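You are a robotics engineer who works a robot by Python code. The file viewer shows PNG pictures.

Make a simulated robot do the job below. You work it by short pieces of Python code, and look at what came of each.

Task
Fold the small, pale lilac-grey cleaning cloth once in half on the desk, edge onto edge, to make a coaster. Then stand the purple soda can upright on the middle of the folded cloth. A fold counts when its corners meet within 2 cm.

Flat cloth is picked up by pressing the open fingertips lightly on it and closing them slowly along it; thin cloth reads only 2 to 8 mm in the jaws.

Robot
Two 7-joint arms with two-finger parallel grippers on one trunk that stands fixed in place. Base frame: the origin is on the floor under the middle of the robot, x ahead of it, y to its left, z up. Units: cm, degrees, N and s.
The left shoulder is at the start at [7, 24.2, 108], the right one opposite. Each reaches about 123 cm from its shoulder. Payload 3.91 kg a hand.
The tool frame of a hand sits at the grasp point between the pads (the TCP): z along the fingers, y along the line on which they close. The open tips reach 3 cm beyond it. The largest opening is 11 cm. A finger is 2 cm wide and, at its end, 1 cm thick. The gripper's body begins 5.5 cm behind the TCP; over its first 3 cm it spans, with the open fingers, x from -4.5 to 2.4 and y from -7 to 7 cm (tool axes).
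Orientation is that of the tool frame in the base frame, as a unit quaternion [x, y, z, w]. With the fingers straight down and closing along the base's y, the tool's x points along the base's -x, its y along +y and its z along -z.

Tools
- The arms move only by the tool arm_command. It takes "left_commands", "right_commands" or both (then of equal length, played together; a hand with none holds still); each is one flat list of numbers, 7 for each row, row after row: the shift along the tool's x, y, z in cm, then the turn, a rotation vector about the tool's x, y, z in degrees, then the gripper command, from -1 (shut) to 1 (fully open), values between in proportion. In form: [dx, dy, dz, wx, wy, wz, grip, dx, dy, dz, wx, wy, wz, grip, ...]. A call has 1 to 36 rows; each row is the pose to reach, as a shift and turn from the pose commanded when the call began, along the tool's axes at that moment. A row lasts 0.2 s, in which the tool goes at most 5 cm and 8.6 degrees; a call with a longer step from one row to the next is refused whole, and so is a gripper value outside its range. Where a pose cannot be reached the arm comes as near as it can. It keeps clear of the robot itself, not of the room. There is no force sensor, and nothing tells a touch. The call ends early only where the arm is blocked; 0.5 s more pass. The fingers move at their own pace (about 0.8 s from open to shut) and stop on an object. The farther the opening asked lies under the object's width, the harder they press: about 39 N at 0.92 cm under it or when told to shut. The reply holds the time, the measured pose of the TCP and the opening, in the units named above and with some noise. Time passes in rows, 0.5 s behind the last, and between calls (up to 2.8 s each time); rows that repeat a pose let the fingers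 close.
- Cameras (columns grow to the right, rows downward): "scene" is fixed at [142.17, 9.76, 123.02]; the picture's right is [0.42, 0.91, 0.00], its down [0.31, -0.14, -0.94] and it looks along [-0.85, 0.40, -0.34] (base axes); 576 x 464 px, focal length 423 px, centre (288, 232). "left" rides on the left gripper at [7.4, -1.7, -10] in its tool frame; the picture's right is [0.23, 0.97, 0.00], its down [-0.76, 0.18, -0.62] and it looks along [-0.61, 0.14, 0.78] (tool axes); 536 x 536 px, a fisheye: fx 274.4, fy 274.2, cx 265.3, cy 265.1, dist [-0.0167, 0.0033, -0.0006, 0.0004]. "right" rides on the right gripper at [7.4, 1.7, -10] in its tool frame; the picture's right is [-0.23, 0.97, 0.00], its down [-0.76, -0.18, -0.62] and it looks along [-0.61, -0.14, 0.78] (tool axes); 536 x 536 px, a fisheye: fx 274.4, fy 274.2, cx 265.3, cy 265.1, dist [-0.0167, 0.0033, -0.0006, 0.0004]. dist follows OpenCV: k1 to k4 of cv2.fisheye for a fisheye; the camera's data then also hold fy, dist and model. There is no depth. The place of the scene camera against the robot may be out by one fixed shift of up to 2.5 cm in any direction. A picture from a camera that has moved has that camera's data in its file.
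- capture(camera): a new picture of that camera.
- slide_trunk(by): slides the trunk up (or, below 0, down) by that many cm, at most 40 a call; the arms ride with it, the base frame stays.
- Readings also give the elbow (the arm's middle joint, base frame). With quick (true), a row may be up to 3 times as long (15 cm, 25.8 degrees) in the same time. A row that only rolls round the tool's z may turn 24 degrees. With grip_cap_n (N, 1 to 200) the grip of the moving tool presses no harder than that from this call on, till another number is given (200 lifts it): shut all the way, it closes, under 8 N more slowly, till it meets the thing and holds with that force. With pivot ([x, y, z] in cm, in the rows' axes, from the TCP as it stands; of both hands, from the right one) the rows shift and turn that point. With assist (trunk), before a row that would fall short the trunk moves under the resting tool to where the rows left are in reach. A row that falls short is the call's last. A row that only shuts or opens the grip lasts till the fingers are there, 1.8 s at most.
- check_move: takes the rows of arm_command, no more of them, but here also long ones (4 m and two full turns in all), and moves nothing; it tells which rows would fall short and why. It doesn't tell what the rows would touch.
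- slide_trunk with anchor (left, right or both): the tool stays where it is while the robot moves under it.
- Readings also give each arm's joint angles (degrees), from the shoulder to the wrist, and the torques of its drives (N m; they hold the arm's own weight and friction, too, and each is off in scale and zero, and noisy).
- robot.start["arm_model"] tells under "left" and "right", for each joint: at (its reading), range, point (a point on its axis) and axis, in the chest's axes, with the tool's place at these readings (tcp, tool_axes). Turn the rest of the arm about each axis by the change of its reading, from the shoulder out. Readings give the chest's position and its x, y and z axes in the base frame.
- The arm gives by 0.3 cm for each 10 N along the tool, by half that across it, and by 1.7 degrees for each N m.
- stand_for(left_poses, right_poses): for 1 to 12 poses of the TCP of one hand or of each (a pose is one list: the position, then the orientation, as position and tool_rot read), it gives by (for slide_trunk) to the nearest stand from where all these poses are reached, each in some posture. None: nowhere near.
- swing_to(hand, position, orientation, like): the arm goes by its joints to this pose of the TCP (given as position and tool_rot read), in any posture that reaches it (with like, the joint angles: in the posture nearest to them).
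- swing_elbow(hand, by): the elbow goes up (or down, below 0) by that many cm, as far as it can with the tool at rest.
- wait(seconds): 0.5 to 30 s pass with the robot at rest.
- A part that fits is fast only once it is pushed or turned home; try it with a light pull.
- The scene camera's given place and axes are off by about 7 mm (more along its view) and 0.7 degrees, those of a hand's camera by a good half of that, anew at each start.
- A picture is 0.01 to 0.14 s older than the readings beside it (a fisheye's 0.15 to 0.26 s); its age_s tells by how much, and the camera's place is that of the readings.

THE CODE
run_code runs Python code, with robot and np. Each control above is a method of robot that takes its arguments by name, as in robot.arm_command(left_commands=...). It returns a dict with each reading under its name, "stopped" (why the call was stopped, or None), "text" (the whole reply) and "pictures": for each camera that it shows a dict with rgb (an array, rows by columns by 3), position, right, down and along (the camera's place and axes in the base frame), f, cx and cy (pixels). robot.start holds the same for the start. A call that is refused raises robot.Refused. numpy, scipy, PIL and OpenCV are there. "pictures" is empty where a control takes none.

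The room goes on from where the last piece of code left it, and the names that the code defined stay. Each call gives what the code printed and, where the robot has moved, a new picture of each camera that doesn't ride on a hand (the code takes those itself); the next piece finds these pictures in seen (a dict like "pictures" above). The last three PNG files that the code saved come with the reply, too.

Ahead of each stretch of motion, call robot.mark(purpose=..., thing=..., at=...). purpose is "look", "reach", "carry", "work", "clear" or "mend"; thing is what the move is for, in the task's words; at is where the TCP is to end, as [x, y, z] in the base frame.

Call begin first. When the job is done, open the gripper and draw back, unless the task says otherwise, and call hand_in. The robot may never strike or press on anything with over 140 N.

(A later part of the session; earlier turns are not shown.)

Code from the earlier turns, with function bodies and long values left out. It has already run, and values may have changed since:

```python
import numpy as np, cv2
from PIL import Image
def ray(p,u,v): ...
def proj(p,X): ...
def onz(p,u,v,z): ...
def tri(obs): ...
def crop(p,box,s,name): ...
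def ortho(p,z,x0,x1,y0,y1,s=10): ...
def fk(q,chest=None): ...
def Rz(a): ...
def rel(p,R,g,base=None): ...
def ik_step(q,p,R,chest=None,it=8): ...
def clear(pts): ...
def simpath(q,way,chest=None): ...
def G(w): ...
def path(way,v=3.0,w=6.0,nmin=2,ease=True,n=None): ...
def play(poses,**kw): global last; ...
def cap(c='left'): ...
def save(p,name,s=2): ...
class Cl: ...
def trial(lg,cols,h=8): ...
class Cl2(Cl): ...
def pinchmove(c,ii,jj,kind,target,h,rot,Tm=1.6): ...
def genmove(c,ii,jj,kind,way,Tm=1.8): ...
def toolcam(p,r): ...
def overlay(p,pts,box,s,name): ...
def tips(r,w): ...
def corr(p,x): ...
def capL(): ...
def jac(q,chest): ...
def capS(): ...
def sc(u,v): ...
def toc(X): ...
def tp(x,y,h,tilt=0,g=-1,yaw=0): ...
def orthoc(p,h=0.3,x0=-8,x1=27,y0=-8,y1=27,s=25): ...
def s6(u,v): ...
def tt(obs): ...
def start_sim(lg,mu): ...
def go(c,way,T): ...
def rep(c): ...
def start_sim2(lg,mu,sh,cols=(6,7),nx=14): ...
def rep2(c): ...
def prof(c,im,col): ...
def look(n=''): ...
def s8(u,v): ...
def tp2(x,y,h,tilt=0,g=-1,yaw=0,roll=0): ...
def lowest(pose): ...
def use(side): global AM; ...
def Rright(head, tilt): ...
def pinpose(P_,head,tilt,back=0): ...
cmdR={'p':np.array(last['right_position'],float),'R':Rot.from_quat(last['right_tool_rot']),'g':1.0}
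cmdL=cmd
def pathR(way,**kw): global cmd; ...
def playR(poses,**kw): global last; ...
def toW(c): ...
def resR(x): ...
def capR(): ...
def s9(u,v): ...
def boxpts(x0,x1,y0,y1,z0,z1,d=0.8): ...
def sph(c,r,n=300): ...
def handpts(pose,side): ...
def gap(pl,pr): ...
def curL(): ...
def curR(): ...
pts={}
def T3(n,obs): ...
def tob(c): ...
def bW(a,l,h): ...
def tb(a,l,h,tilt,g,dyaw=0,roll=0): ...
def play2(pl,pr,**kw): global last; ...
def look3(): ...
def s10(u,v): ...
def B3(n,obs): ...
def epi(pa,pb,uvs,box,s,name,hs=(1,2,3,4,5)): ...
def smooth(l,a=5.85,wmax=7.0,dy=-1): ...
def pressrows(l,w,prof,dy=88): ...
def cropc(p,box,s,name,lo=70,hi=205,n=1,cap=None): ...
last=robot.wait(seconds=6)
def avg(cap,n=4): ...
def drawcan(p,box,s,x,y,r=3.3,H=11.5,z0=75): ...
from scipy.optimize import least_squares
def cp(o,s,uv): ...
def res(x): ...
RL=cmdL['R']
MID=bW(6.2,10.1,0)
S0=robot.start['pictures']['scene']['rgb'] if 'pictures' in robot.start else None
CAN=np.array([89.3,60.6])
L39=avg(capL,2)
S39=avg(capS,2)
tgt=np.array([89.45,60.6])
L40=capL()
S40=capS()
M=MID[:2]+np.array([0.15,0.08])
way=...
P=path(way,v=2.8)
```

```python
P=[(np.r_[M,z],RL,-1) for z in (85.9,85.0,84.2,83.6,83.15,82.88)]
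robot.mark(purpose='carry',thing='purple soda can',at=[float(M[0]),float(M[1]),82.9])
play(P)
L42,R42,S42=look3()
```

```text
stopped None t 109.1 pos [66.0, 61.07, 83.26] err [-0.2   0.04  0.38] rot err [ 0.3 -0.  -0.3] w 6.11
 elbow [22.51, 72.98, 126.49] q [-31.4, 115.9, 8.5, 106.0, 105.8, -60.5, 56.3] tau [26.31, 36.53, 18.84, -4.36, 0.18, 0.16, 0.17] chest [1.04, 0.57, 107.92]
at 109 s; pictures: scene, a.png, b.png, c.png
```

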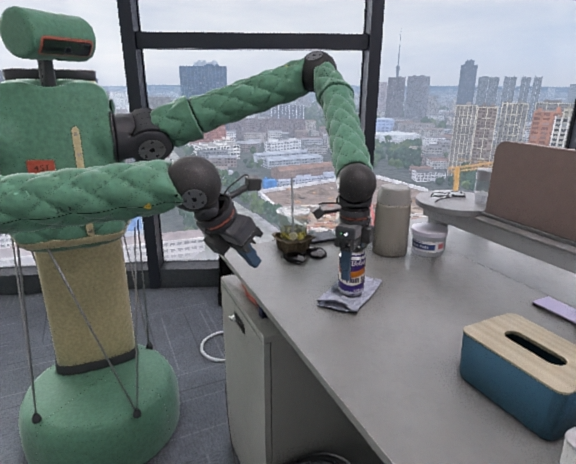

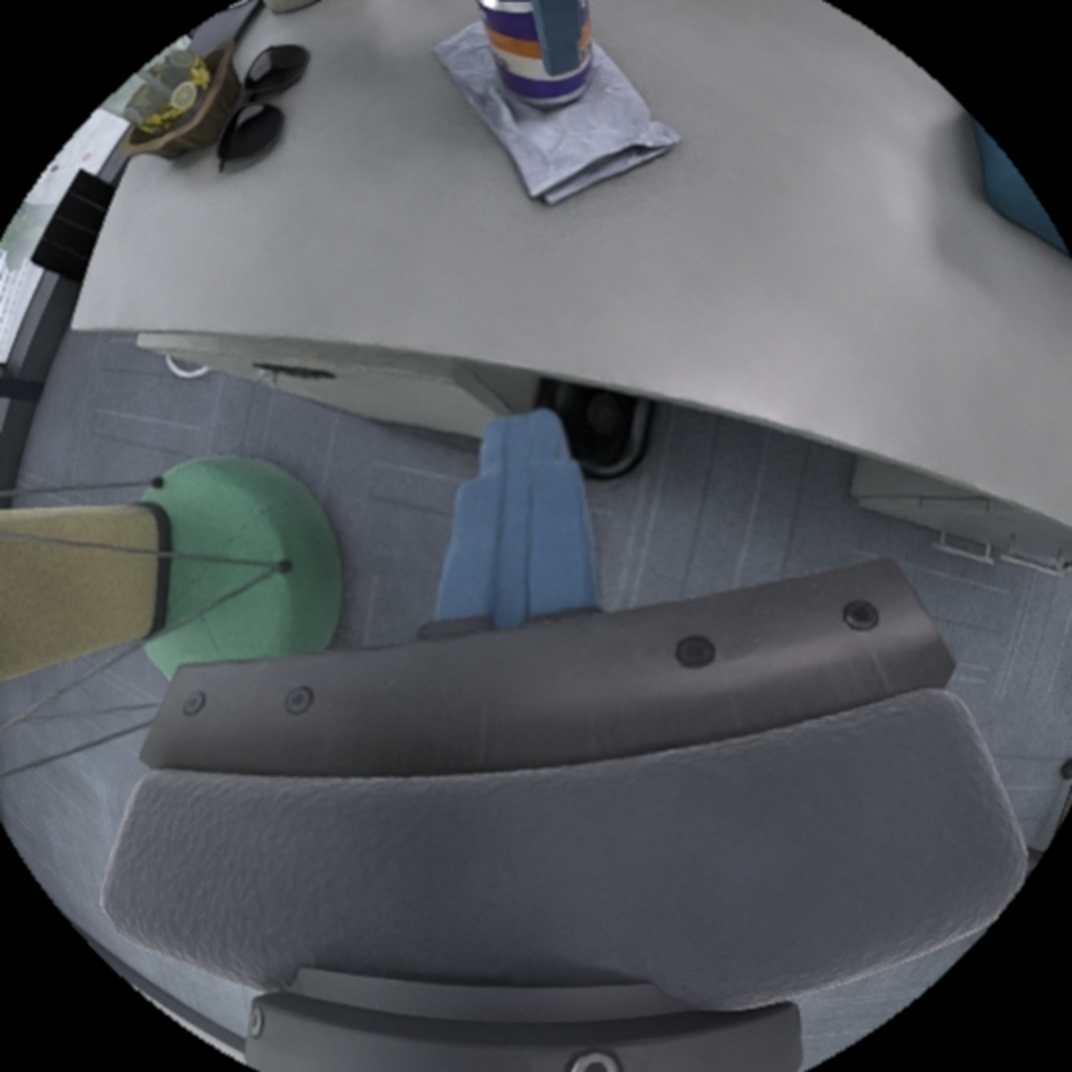

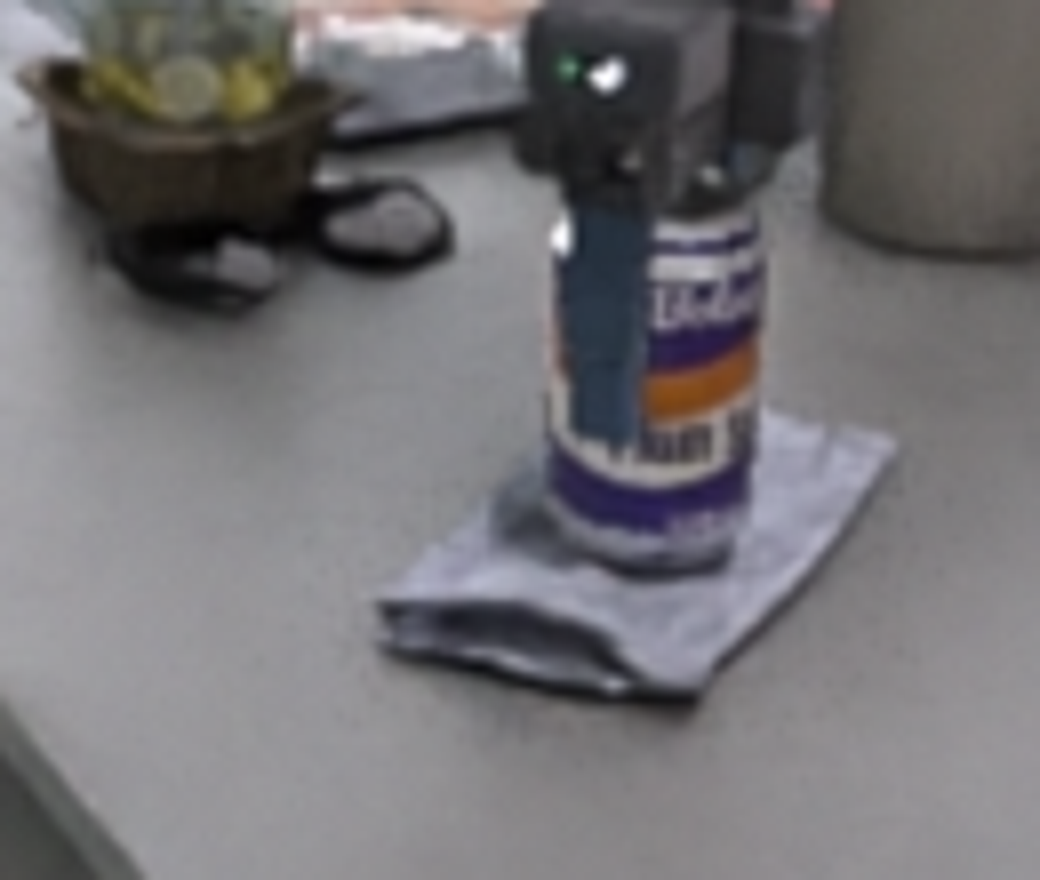

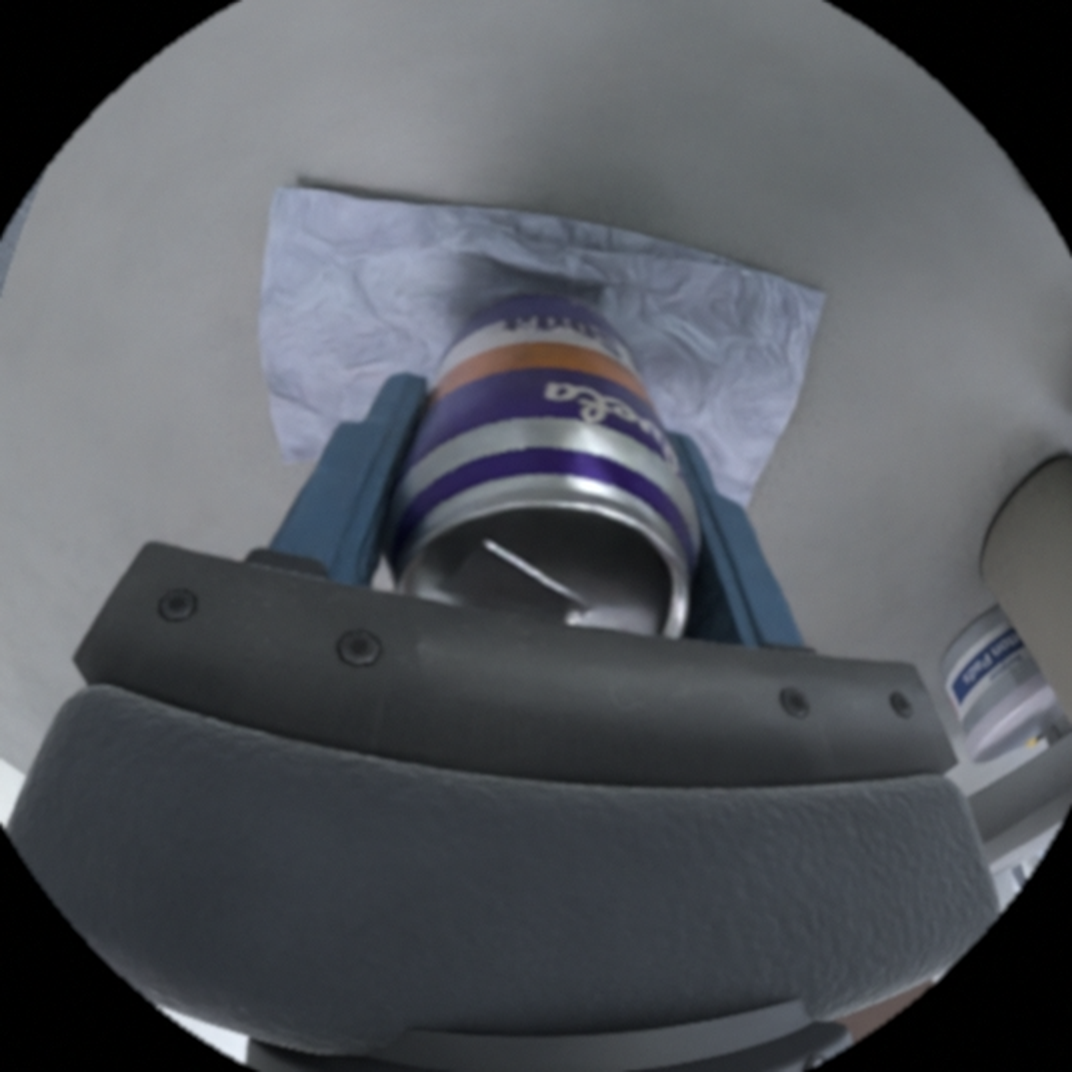

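```python
L42=avg(capL,4);R42=avg(capR,5);S42=avg(capS,5)
cropc(L42,(115,75,185,135),14,'a.png',70,210)
cropc(R42,(245,55,350,115),10,'b.png',70,210)
cropc(S42,(308,285,368,322),16,'c.png',40,210)
```

```text
at 109 s; pictures: a.png, b.png, c.png
```

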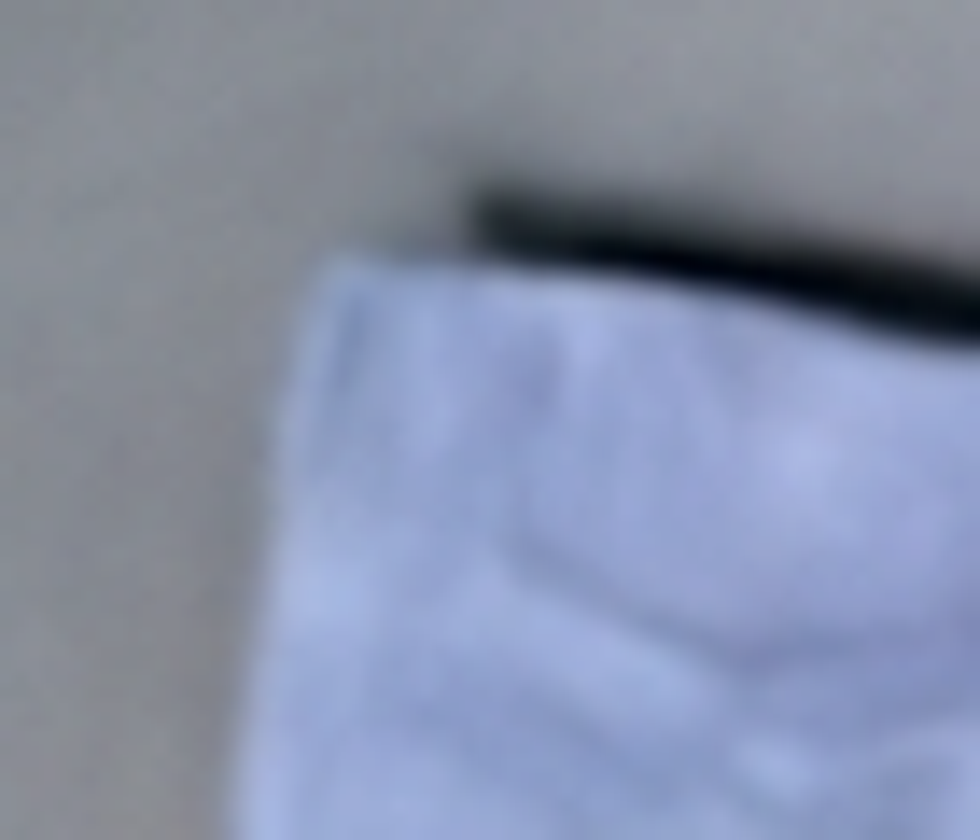

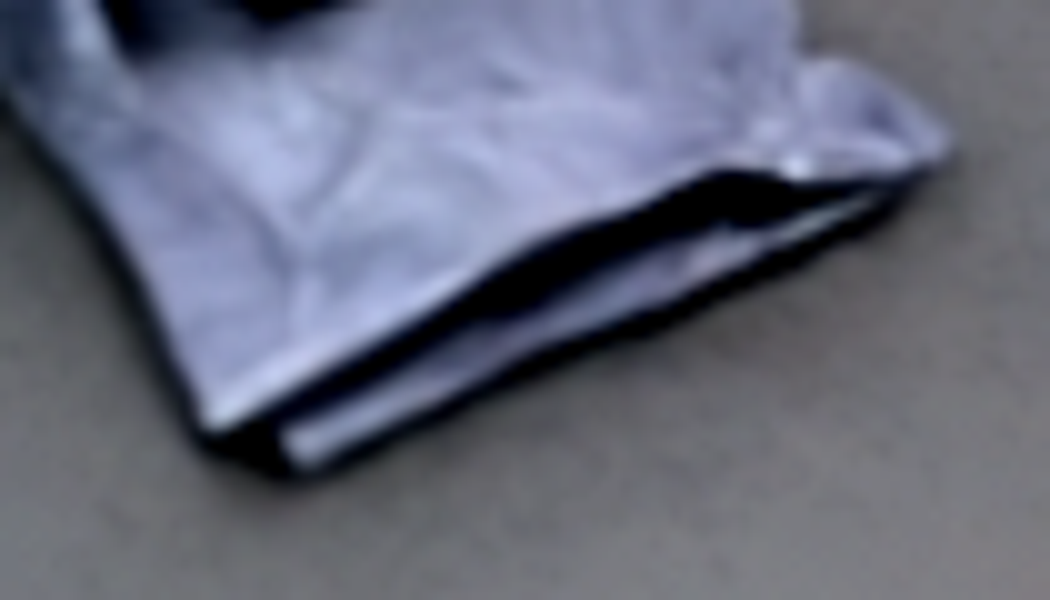

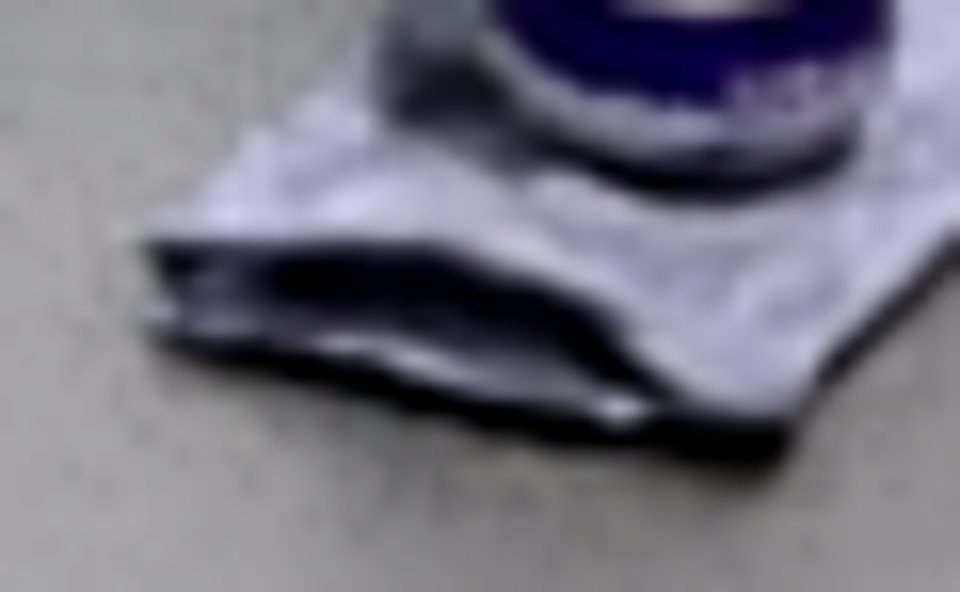

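```python
B3('C',[(L42,*cp((115,75),14,(325,258))),(R42,*cp((245,55),10,(208,432))),(S42,*cp((308,285),16,(140,240)))])
B3('C2',[(R42,*cp((245,55),10,(208,432))),(S42,*cp((308,285),16,(140,240)))])
B3('D',[(R42,*cp((245,55),10,(298,470))),(S42,*cp((308,285),16,(148,322)))])
print(np.linalg.norm(pts['C']-pts['D']).round(2),np.linalg.norm(pts['C2']-pts['D']).round(2),(pts['C']-pts['D']).round(2))
```

```text
C [ 1.02 19.14  1.4 ] [0.16 0.2  0.32]
C2 [ 1.02 18.77  1.07] [0.2 0.2]
D [ 1.7  19.58  0.42] [0.02 0.02]
1.27 1.25 [-0.75 -0.31  0.98]
at 109 s; pictures: none, as the robot has not moved
```

```python
robot.mark(purpose='clear',thing='purple soda can',at=[63.0,56.0,100.0])
p0=cmdL['p'].copy()
P=[(p0+[0,0,-0.12],RL,-1),(p0+[0,0,-0.12],RL,G(9.5))]
old=dict(cmdL);cmdL.update(p=P[-1][0],g=P[-1][2])
Q=path([(np.r_[M,91.5],RL,G(9.5)),(np.array([65.3,59.6,96.5]),RL,G(10)),(np.array([63.0,56.0,100.0]),RL,1.0)],v=2.6)
cmdL.update(old)
print(len(Q),min(gap(p,curR())[0] for p in Q),[p[0].round(1).tolist() for p in Q])
print(robot.check_move(left_commands=[float(x) for p in P+Q for x in rel(*p)])['text'][:200])
play(P+Q)
L43,R43,S43=look3()
```

```text
10 (15.3, 'body', 'cam') [[66.2, 61.0, 84.1], [66.2, 61.0, 85.9], [66.2, 61.0, 87.9], [66.2, 61.0, 90.2], [66.2, 61.0, 92.5], [65.7, 60.3, 94.9], [65.2, 59.4, 96.8], [64.5, 58.3, 98.3], [63.7, 57.1, 99.3], [63.0, 56.0, 100.0]]
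every row is in reach
stopped None t 112.5 pos [62.85, 56.0, 100.37] err [-0.15  0.    0.37] rot err [-0.  -0.3  0.1] w 11.01
 elbow [15.88, 71.75, 132.02] q [-12.1, 117.7, 7.1, 112.4, 112.7, -74.0, 59.5] tau [20.66, 36.95, 18.6, -4.87, 0.01, 0.24, -0.01] chest [0.96, 0.6, 107.9]
at 113 s; pictures: scene, a.png, b.png, c.png
```

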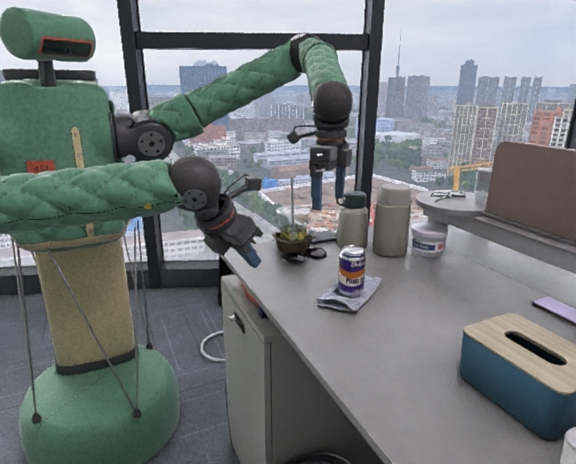

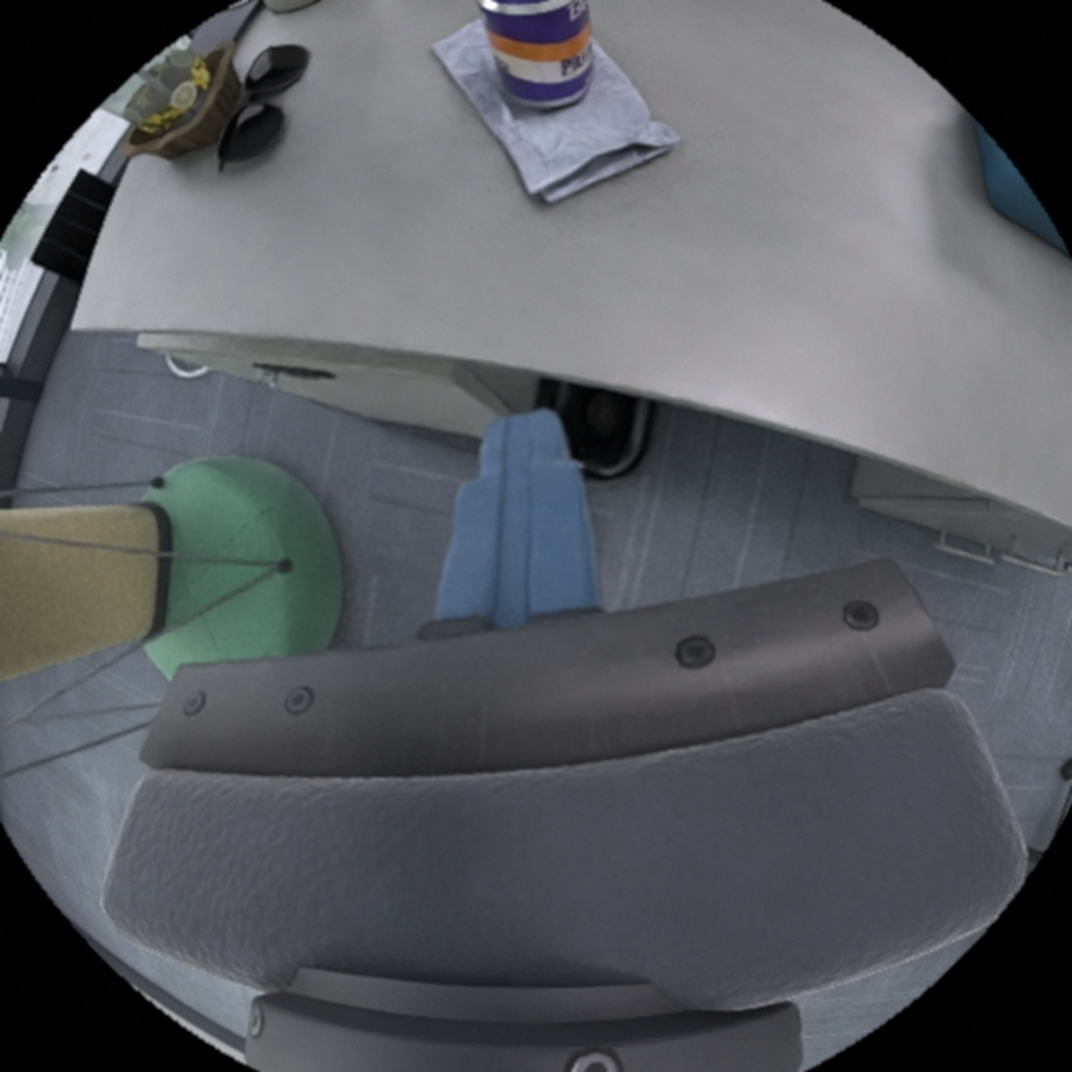

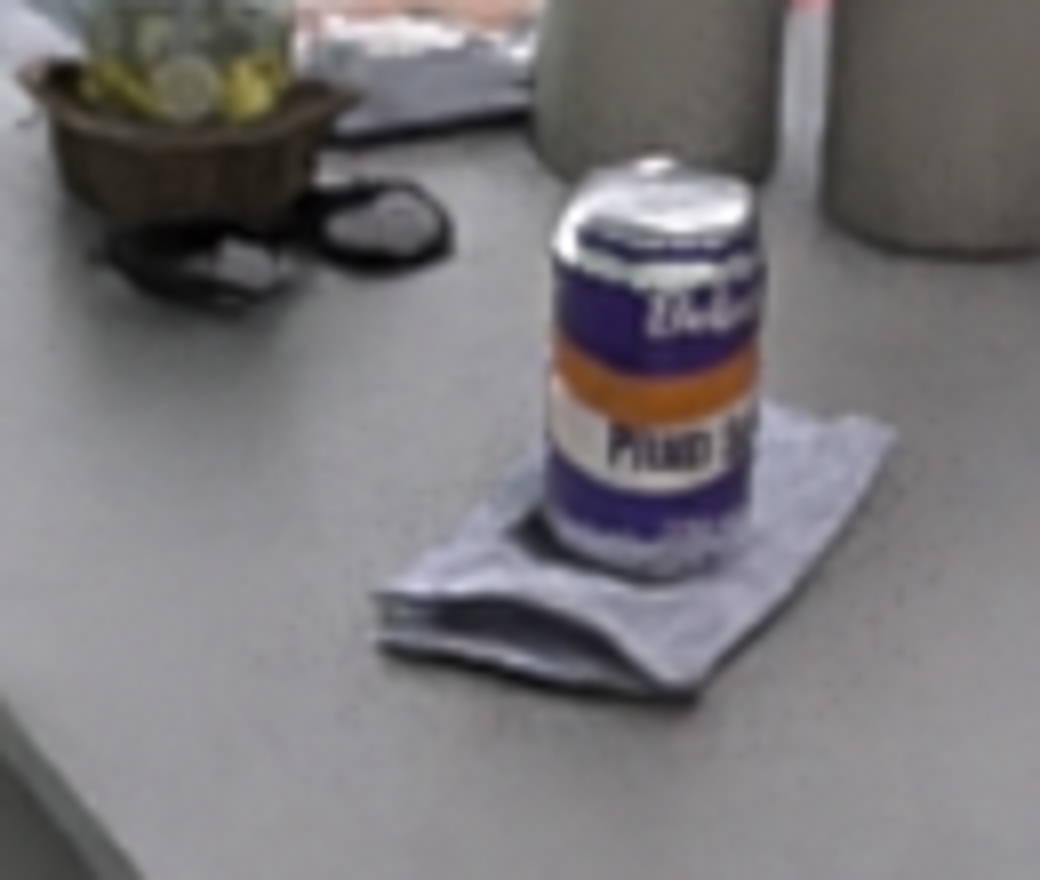

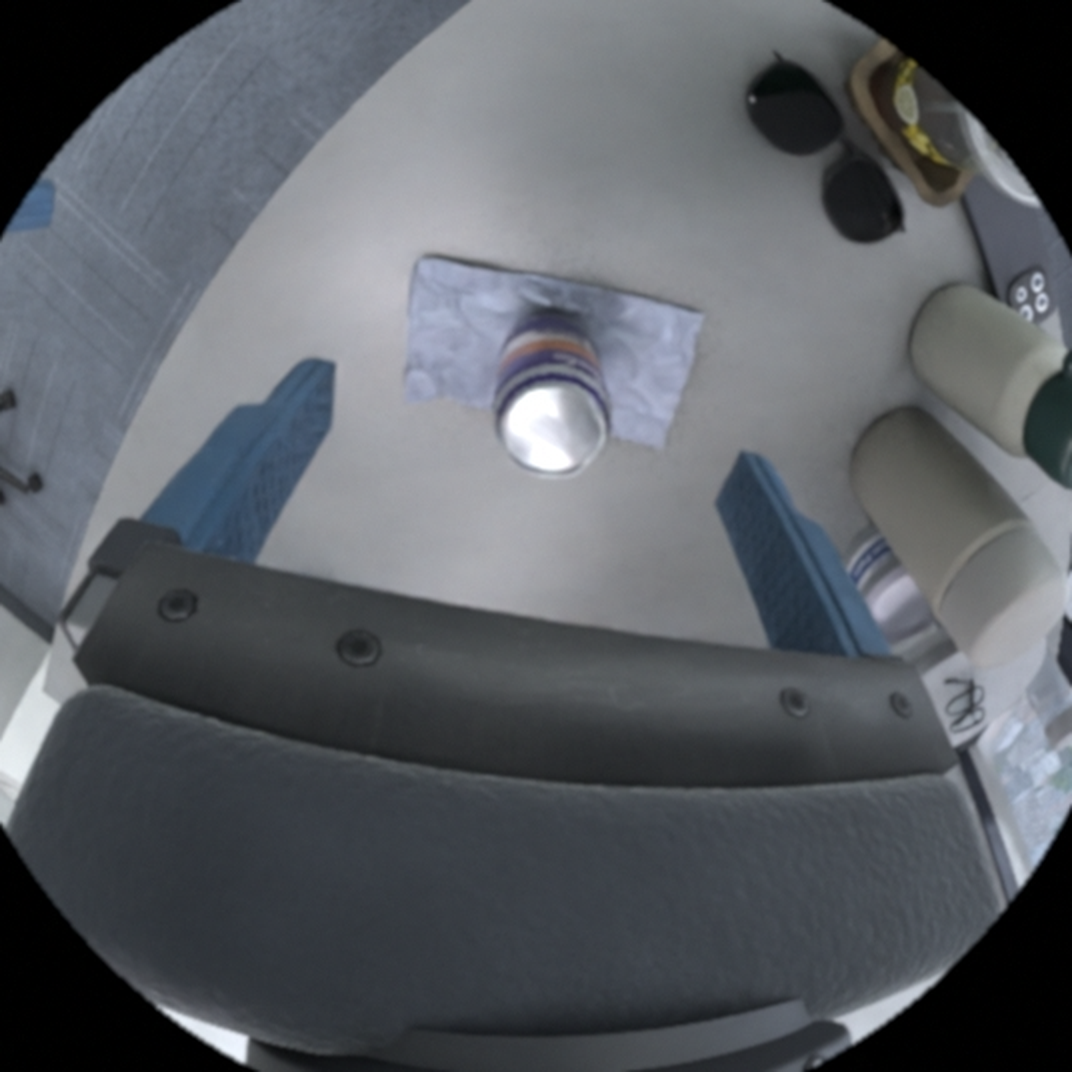

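```python
L43=avg(capL,5);R43=avg(capR,6);S43=avg(capS,6)
cropc(L43,(190,115,365,250),7,'a.png',70,215)
cropc(R43,(205,0,350,115),8,'b.png',60,210)
cropc(S43,(308,285,368,322),16,'c.png',40,210)
```

```text
at 113 s; pictures: a.png, b.png, c.png
```

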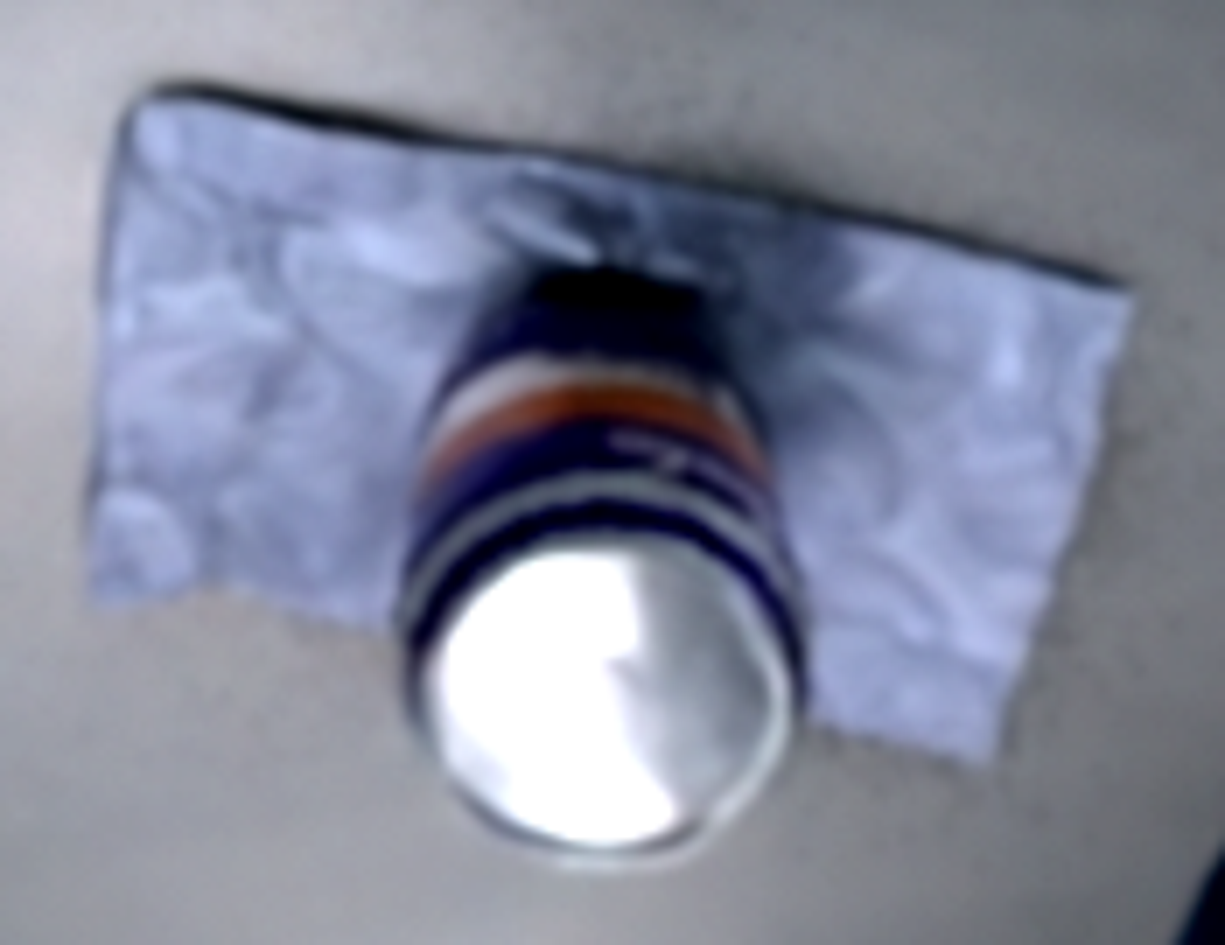

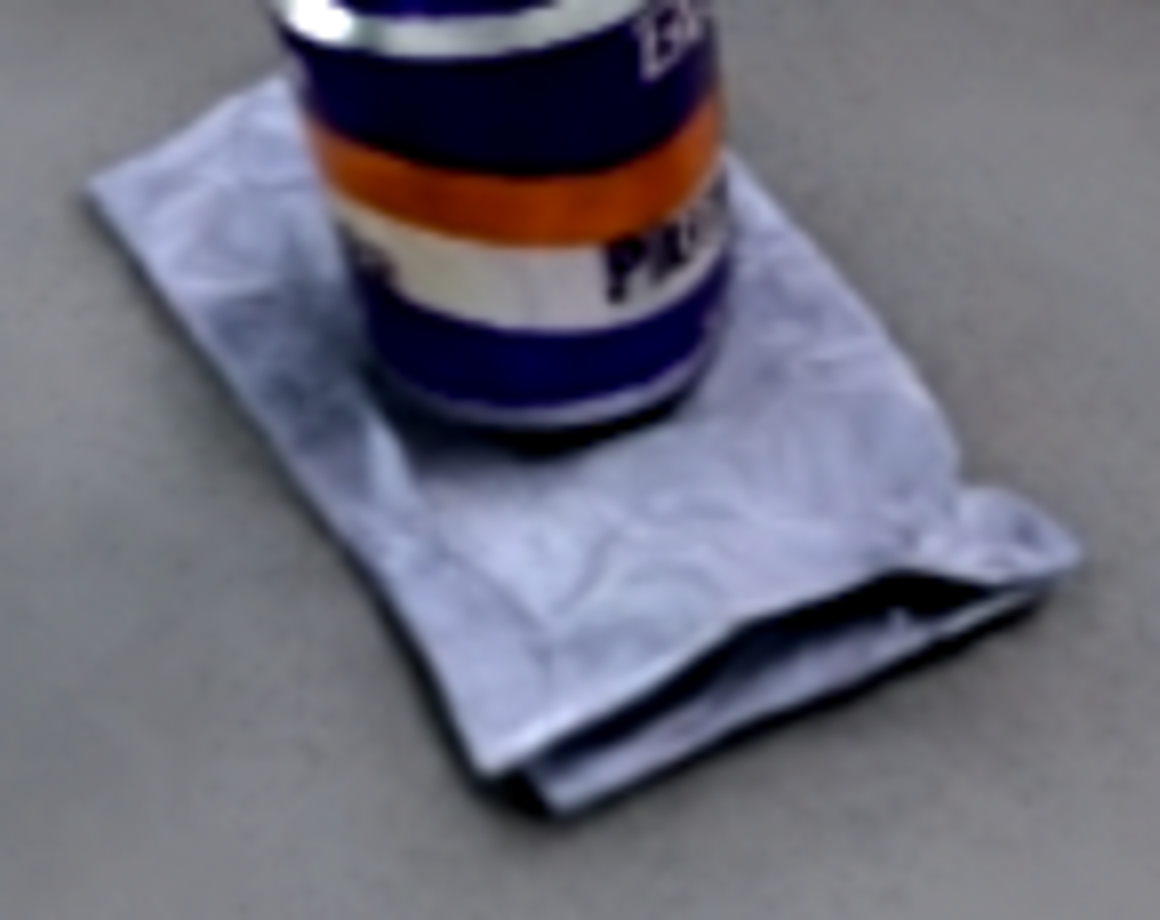

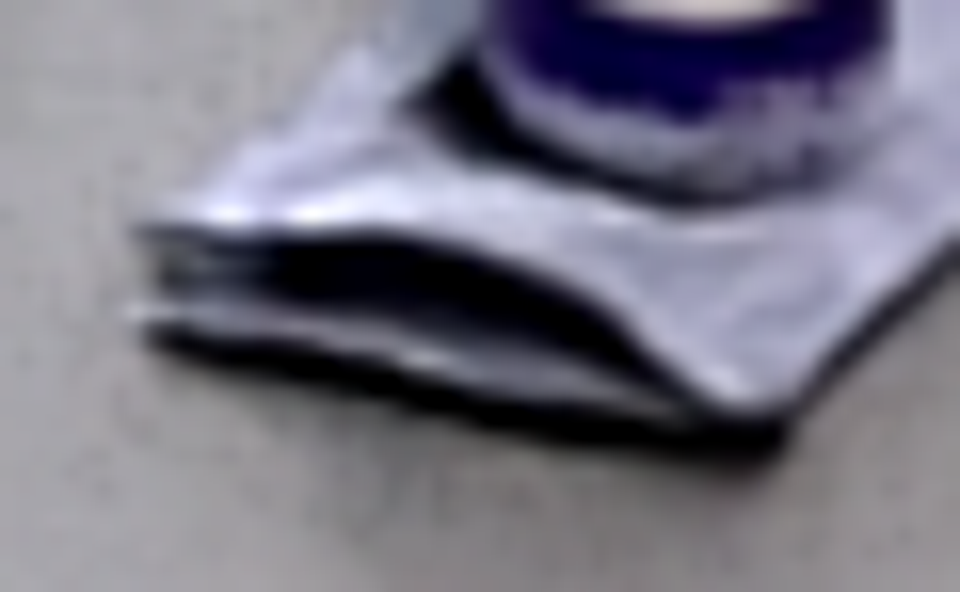

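```python
l_=lambda u,v:(L43,*cp((190,115),7,(u,v)));r_=lambda u,v:(R43,*cp((205,0),8,(u,v)));s_=lambda u,v:(S43,*cp((308,285),16,(u,v)))
B3('C',[l_(135,100),r_(482,775),s_(135,228)])
B3('D',[r_(555,815),s_(132,316)])
B3('B',[l_(1135,293),r_(85,186)])
B3('hAB',[l_(990,765),(S43,*s10(895,435))])
B3('hDC',[l_(92,608),r_(1085,560),s_(790,415)])
print('C-D',np.linalg.norm(pts['C']-pts['D']).round(2))
mid=np.mean([toW((pts['C']+pts['D'])/2),toW(pts['B']),toW(pts['hAB']),toW(pts['hDC'])],0);print('cloth middle',mid.round(2))
rim=[cp((190,115),7,uv) for uv in [(600,535),(480,575),(425,690),(470,805),(600,870),(735,820),(795,690),(735,575)]]
Q=np.array([onz(L43,u,v,86.55)[:2] for u,v in rim]);g=least_squares(lambda x:np.linalg.norm(Q-x[:2],axis=1)-x[2],[66,61,2.5]);print('top rim',g.x.round(2))
Image.fromarray(drawcan(S43,(310,230,395,320),10,g.x[0],g.x[1],3.1,11.3,75.25)).save('a.png')
Image.fromarray(drawcan(R43,(205,0,350,115),7,g.x[0],g.x[1],3.1,11.3,75.25)).save('b.png')
Image.fromarray(np.hstack([S0[150:464,200:576],S43['rgb'][150:464,200:576]])).resize((1504,628),Image.BICUBIC).save('c.png')
```

```text
C [ 0.92 19.17  1.61] [0.3  0.17 0.35]
D [ 1.56 19.68  0.58] [0.06 0.06]
B [0.7  0.88 0.81] [0.08 0.08]
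hAB [11.12  0.52  0.89] [0.01 0.01]
hDC [11.07 19.09  1.32] [0.08 0.11 0.06]
C-D 1.31
cloth middle [65.85 60.94 76.03]
top rim [66.01 60.79  2.62]
at 113 s; pictures: a.png, b.png, c.png
```

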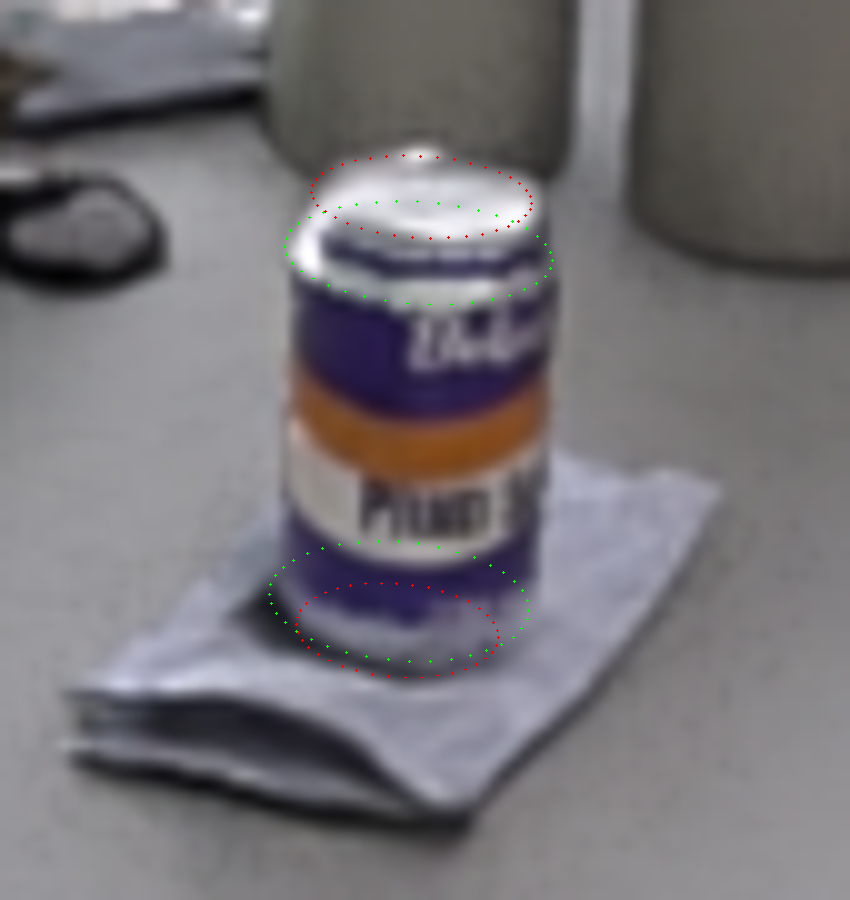

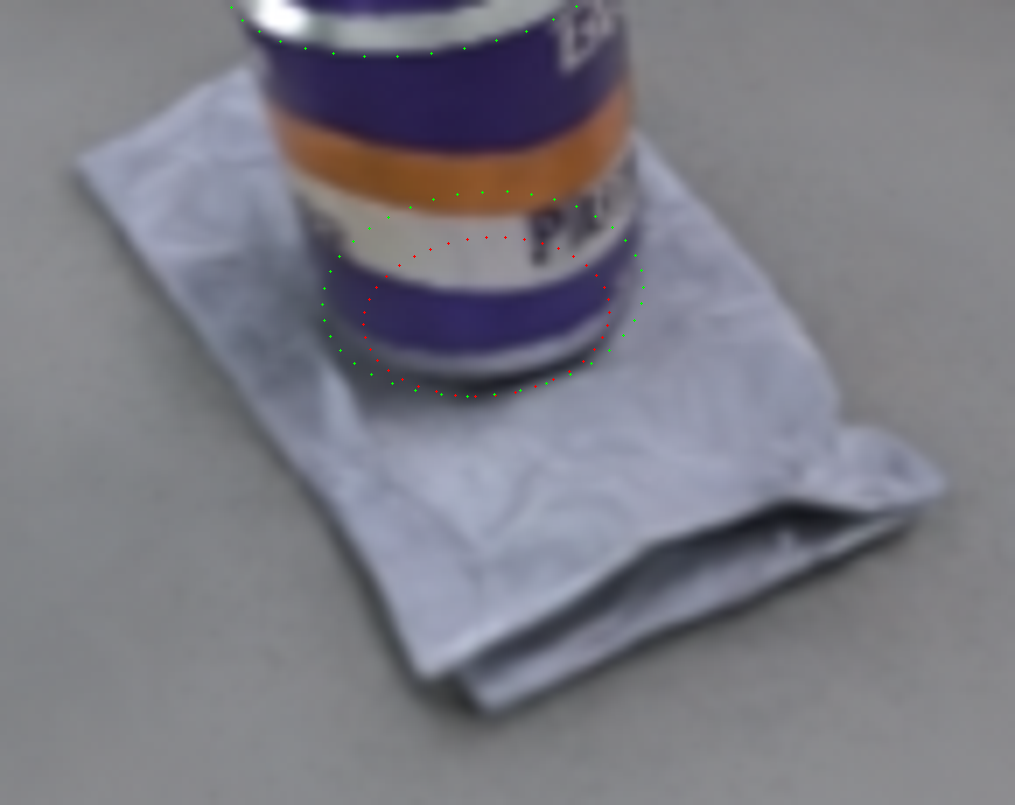

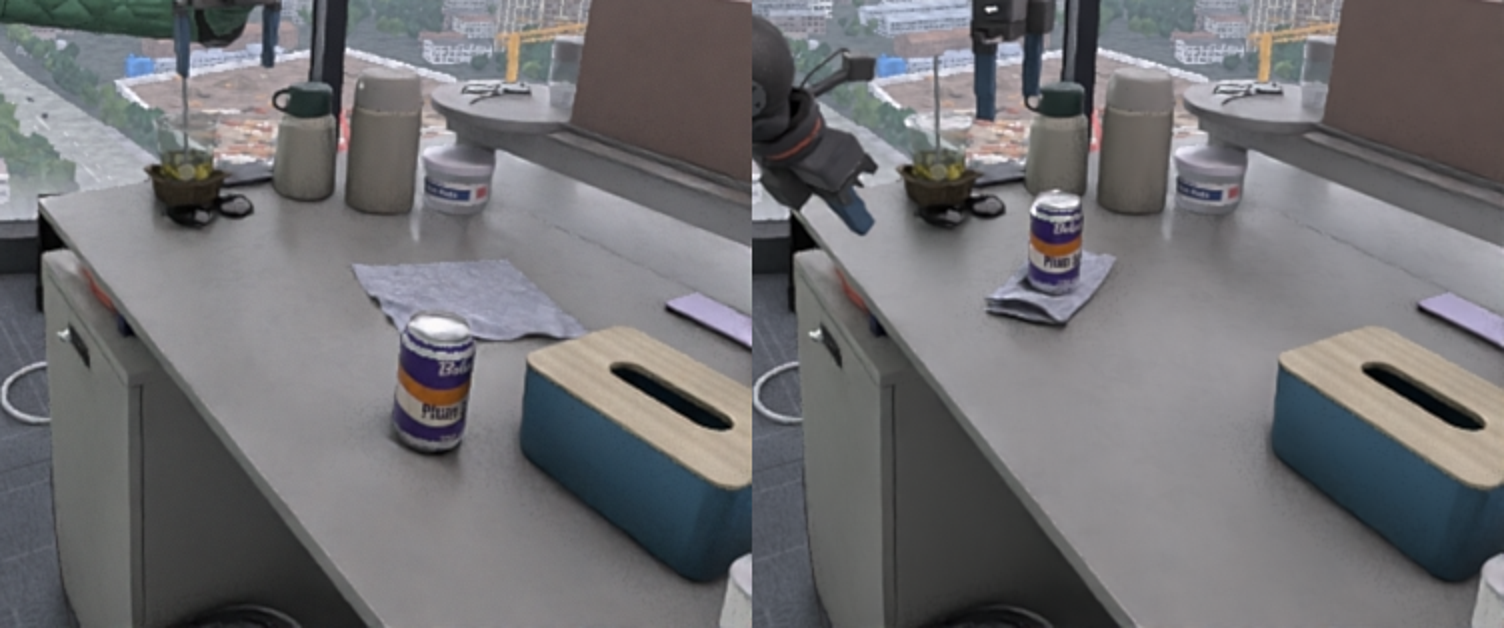

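```python
robot.mark(purpose='clear',thing='cleaning cloth',at=[float(x) for x in cmdR['p']])
playR([(cmdR['p'],cmdR['R'],1.0)],grip_cap_n=200)
L44=avg(capL,4);R44=avg(capR,4);S44=avg(capS,4)
cropc(L44,(190,115,365,250),6,'a.png',70,215)
cropc(R44,(205,0,350,115),7,'b.png',60,210)
crop(S44,(270,225,400,335),8,'c.png')
```

```text
stopped None t 113.7 pos [73.23, 33.08, 92.82] err [-0.09  0.03  0.33] rot err [-0.2 -0.1 -0.1] w 11.02
 elbow [61.43, -25.22, 105.18] q [86.5, 4.9, -84.2, 81.3, 107.9, -66.2, 139.2] tau [57.92, -2.21, 23.35, 0.51, 0.49, 0.2, 0.13] chest [0.97, 0.61, 107.9] left [62.87, 56.02, 100.35] 11.01
at 114 s; pictures: scene, a.png, b.png, c.png
```

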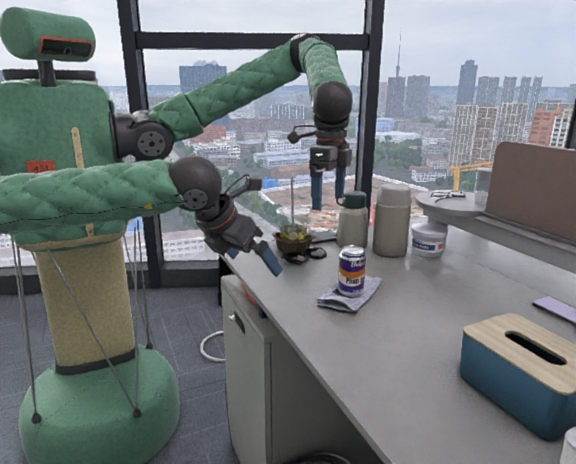

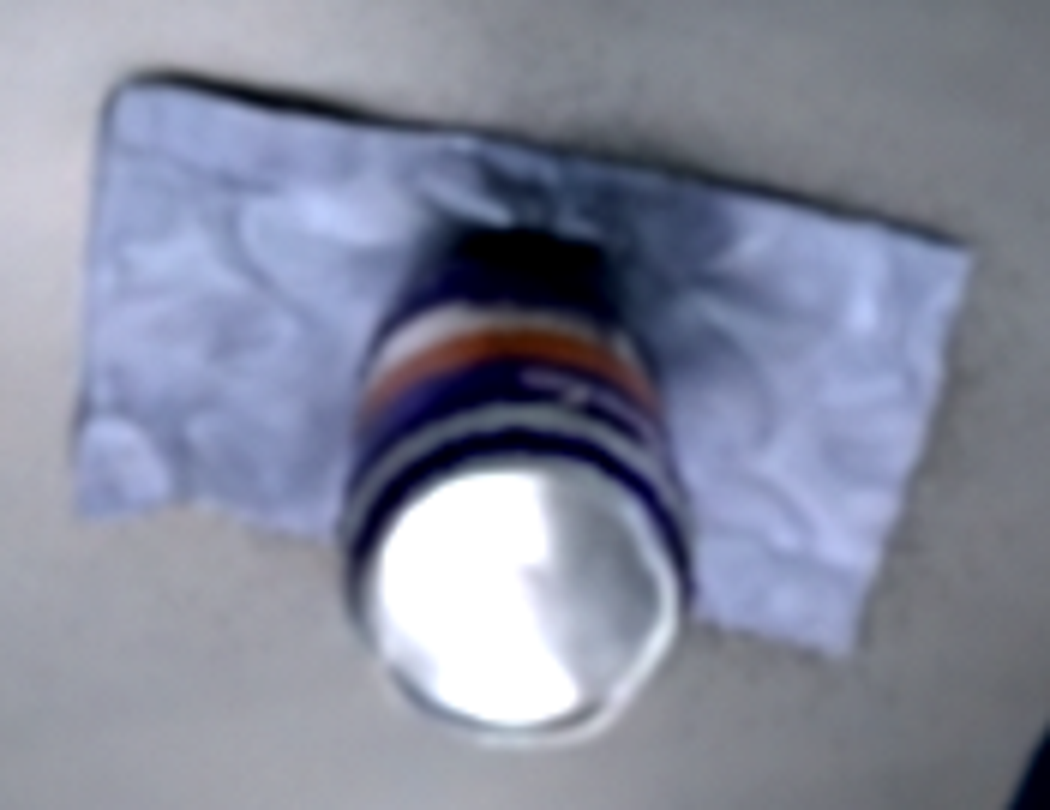

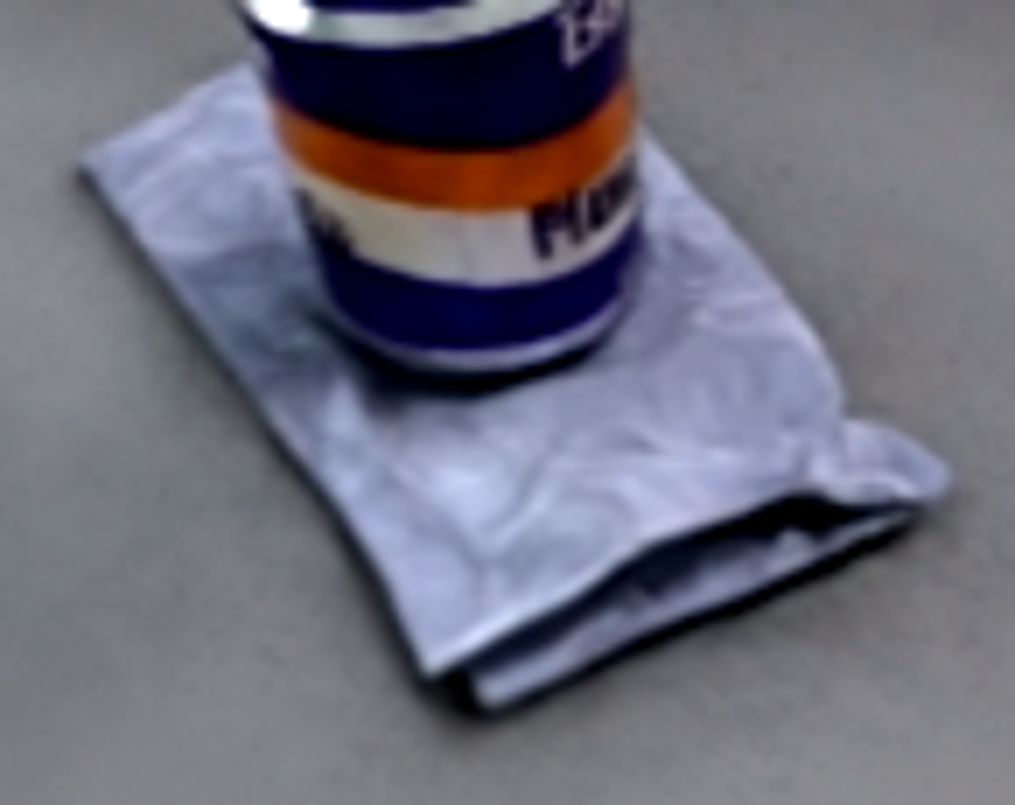

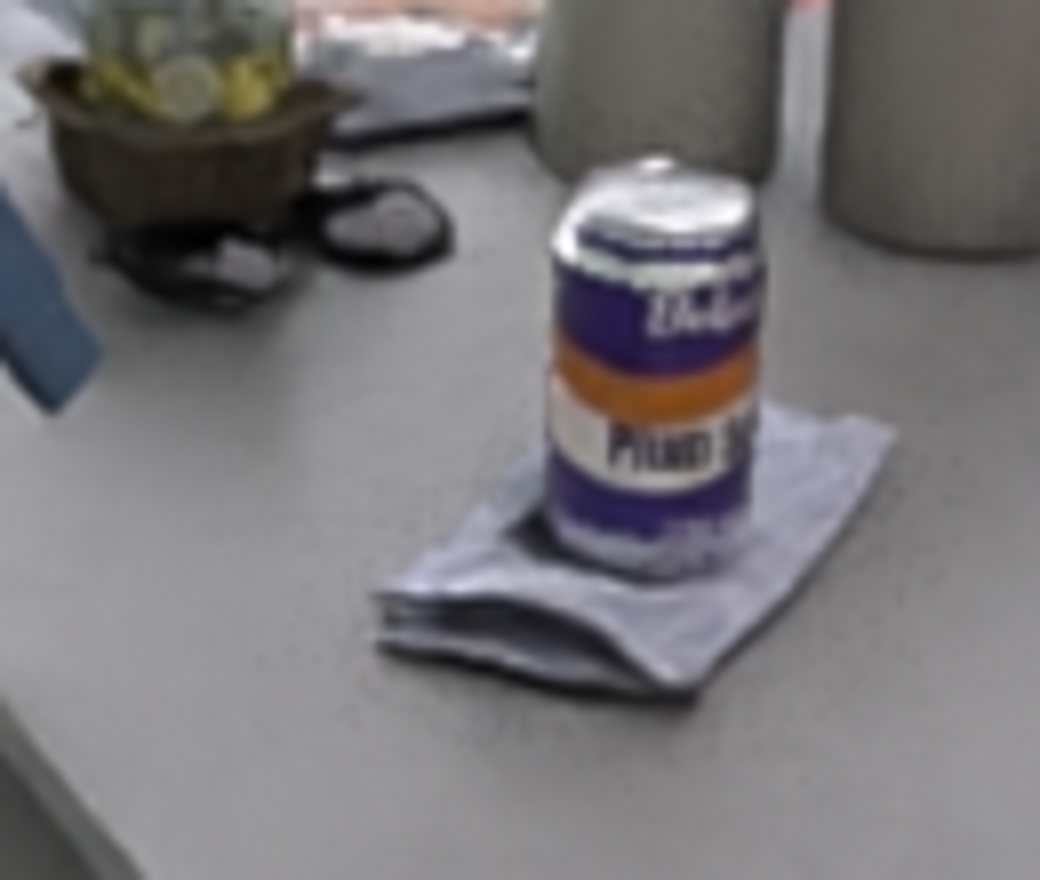

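Request:
hand_in()

```text
Handed in.
```

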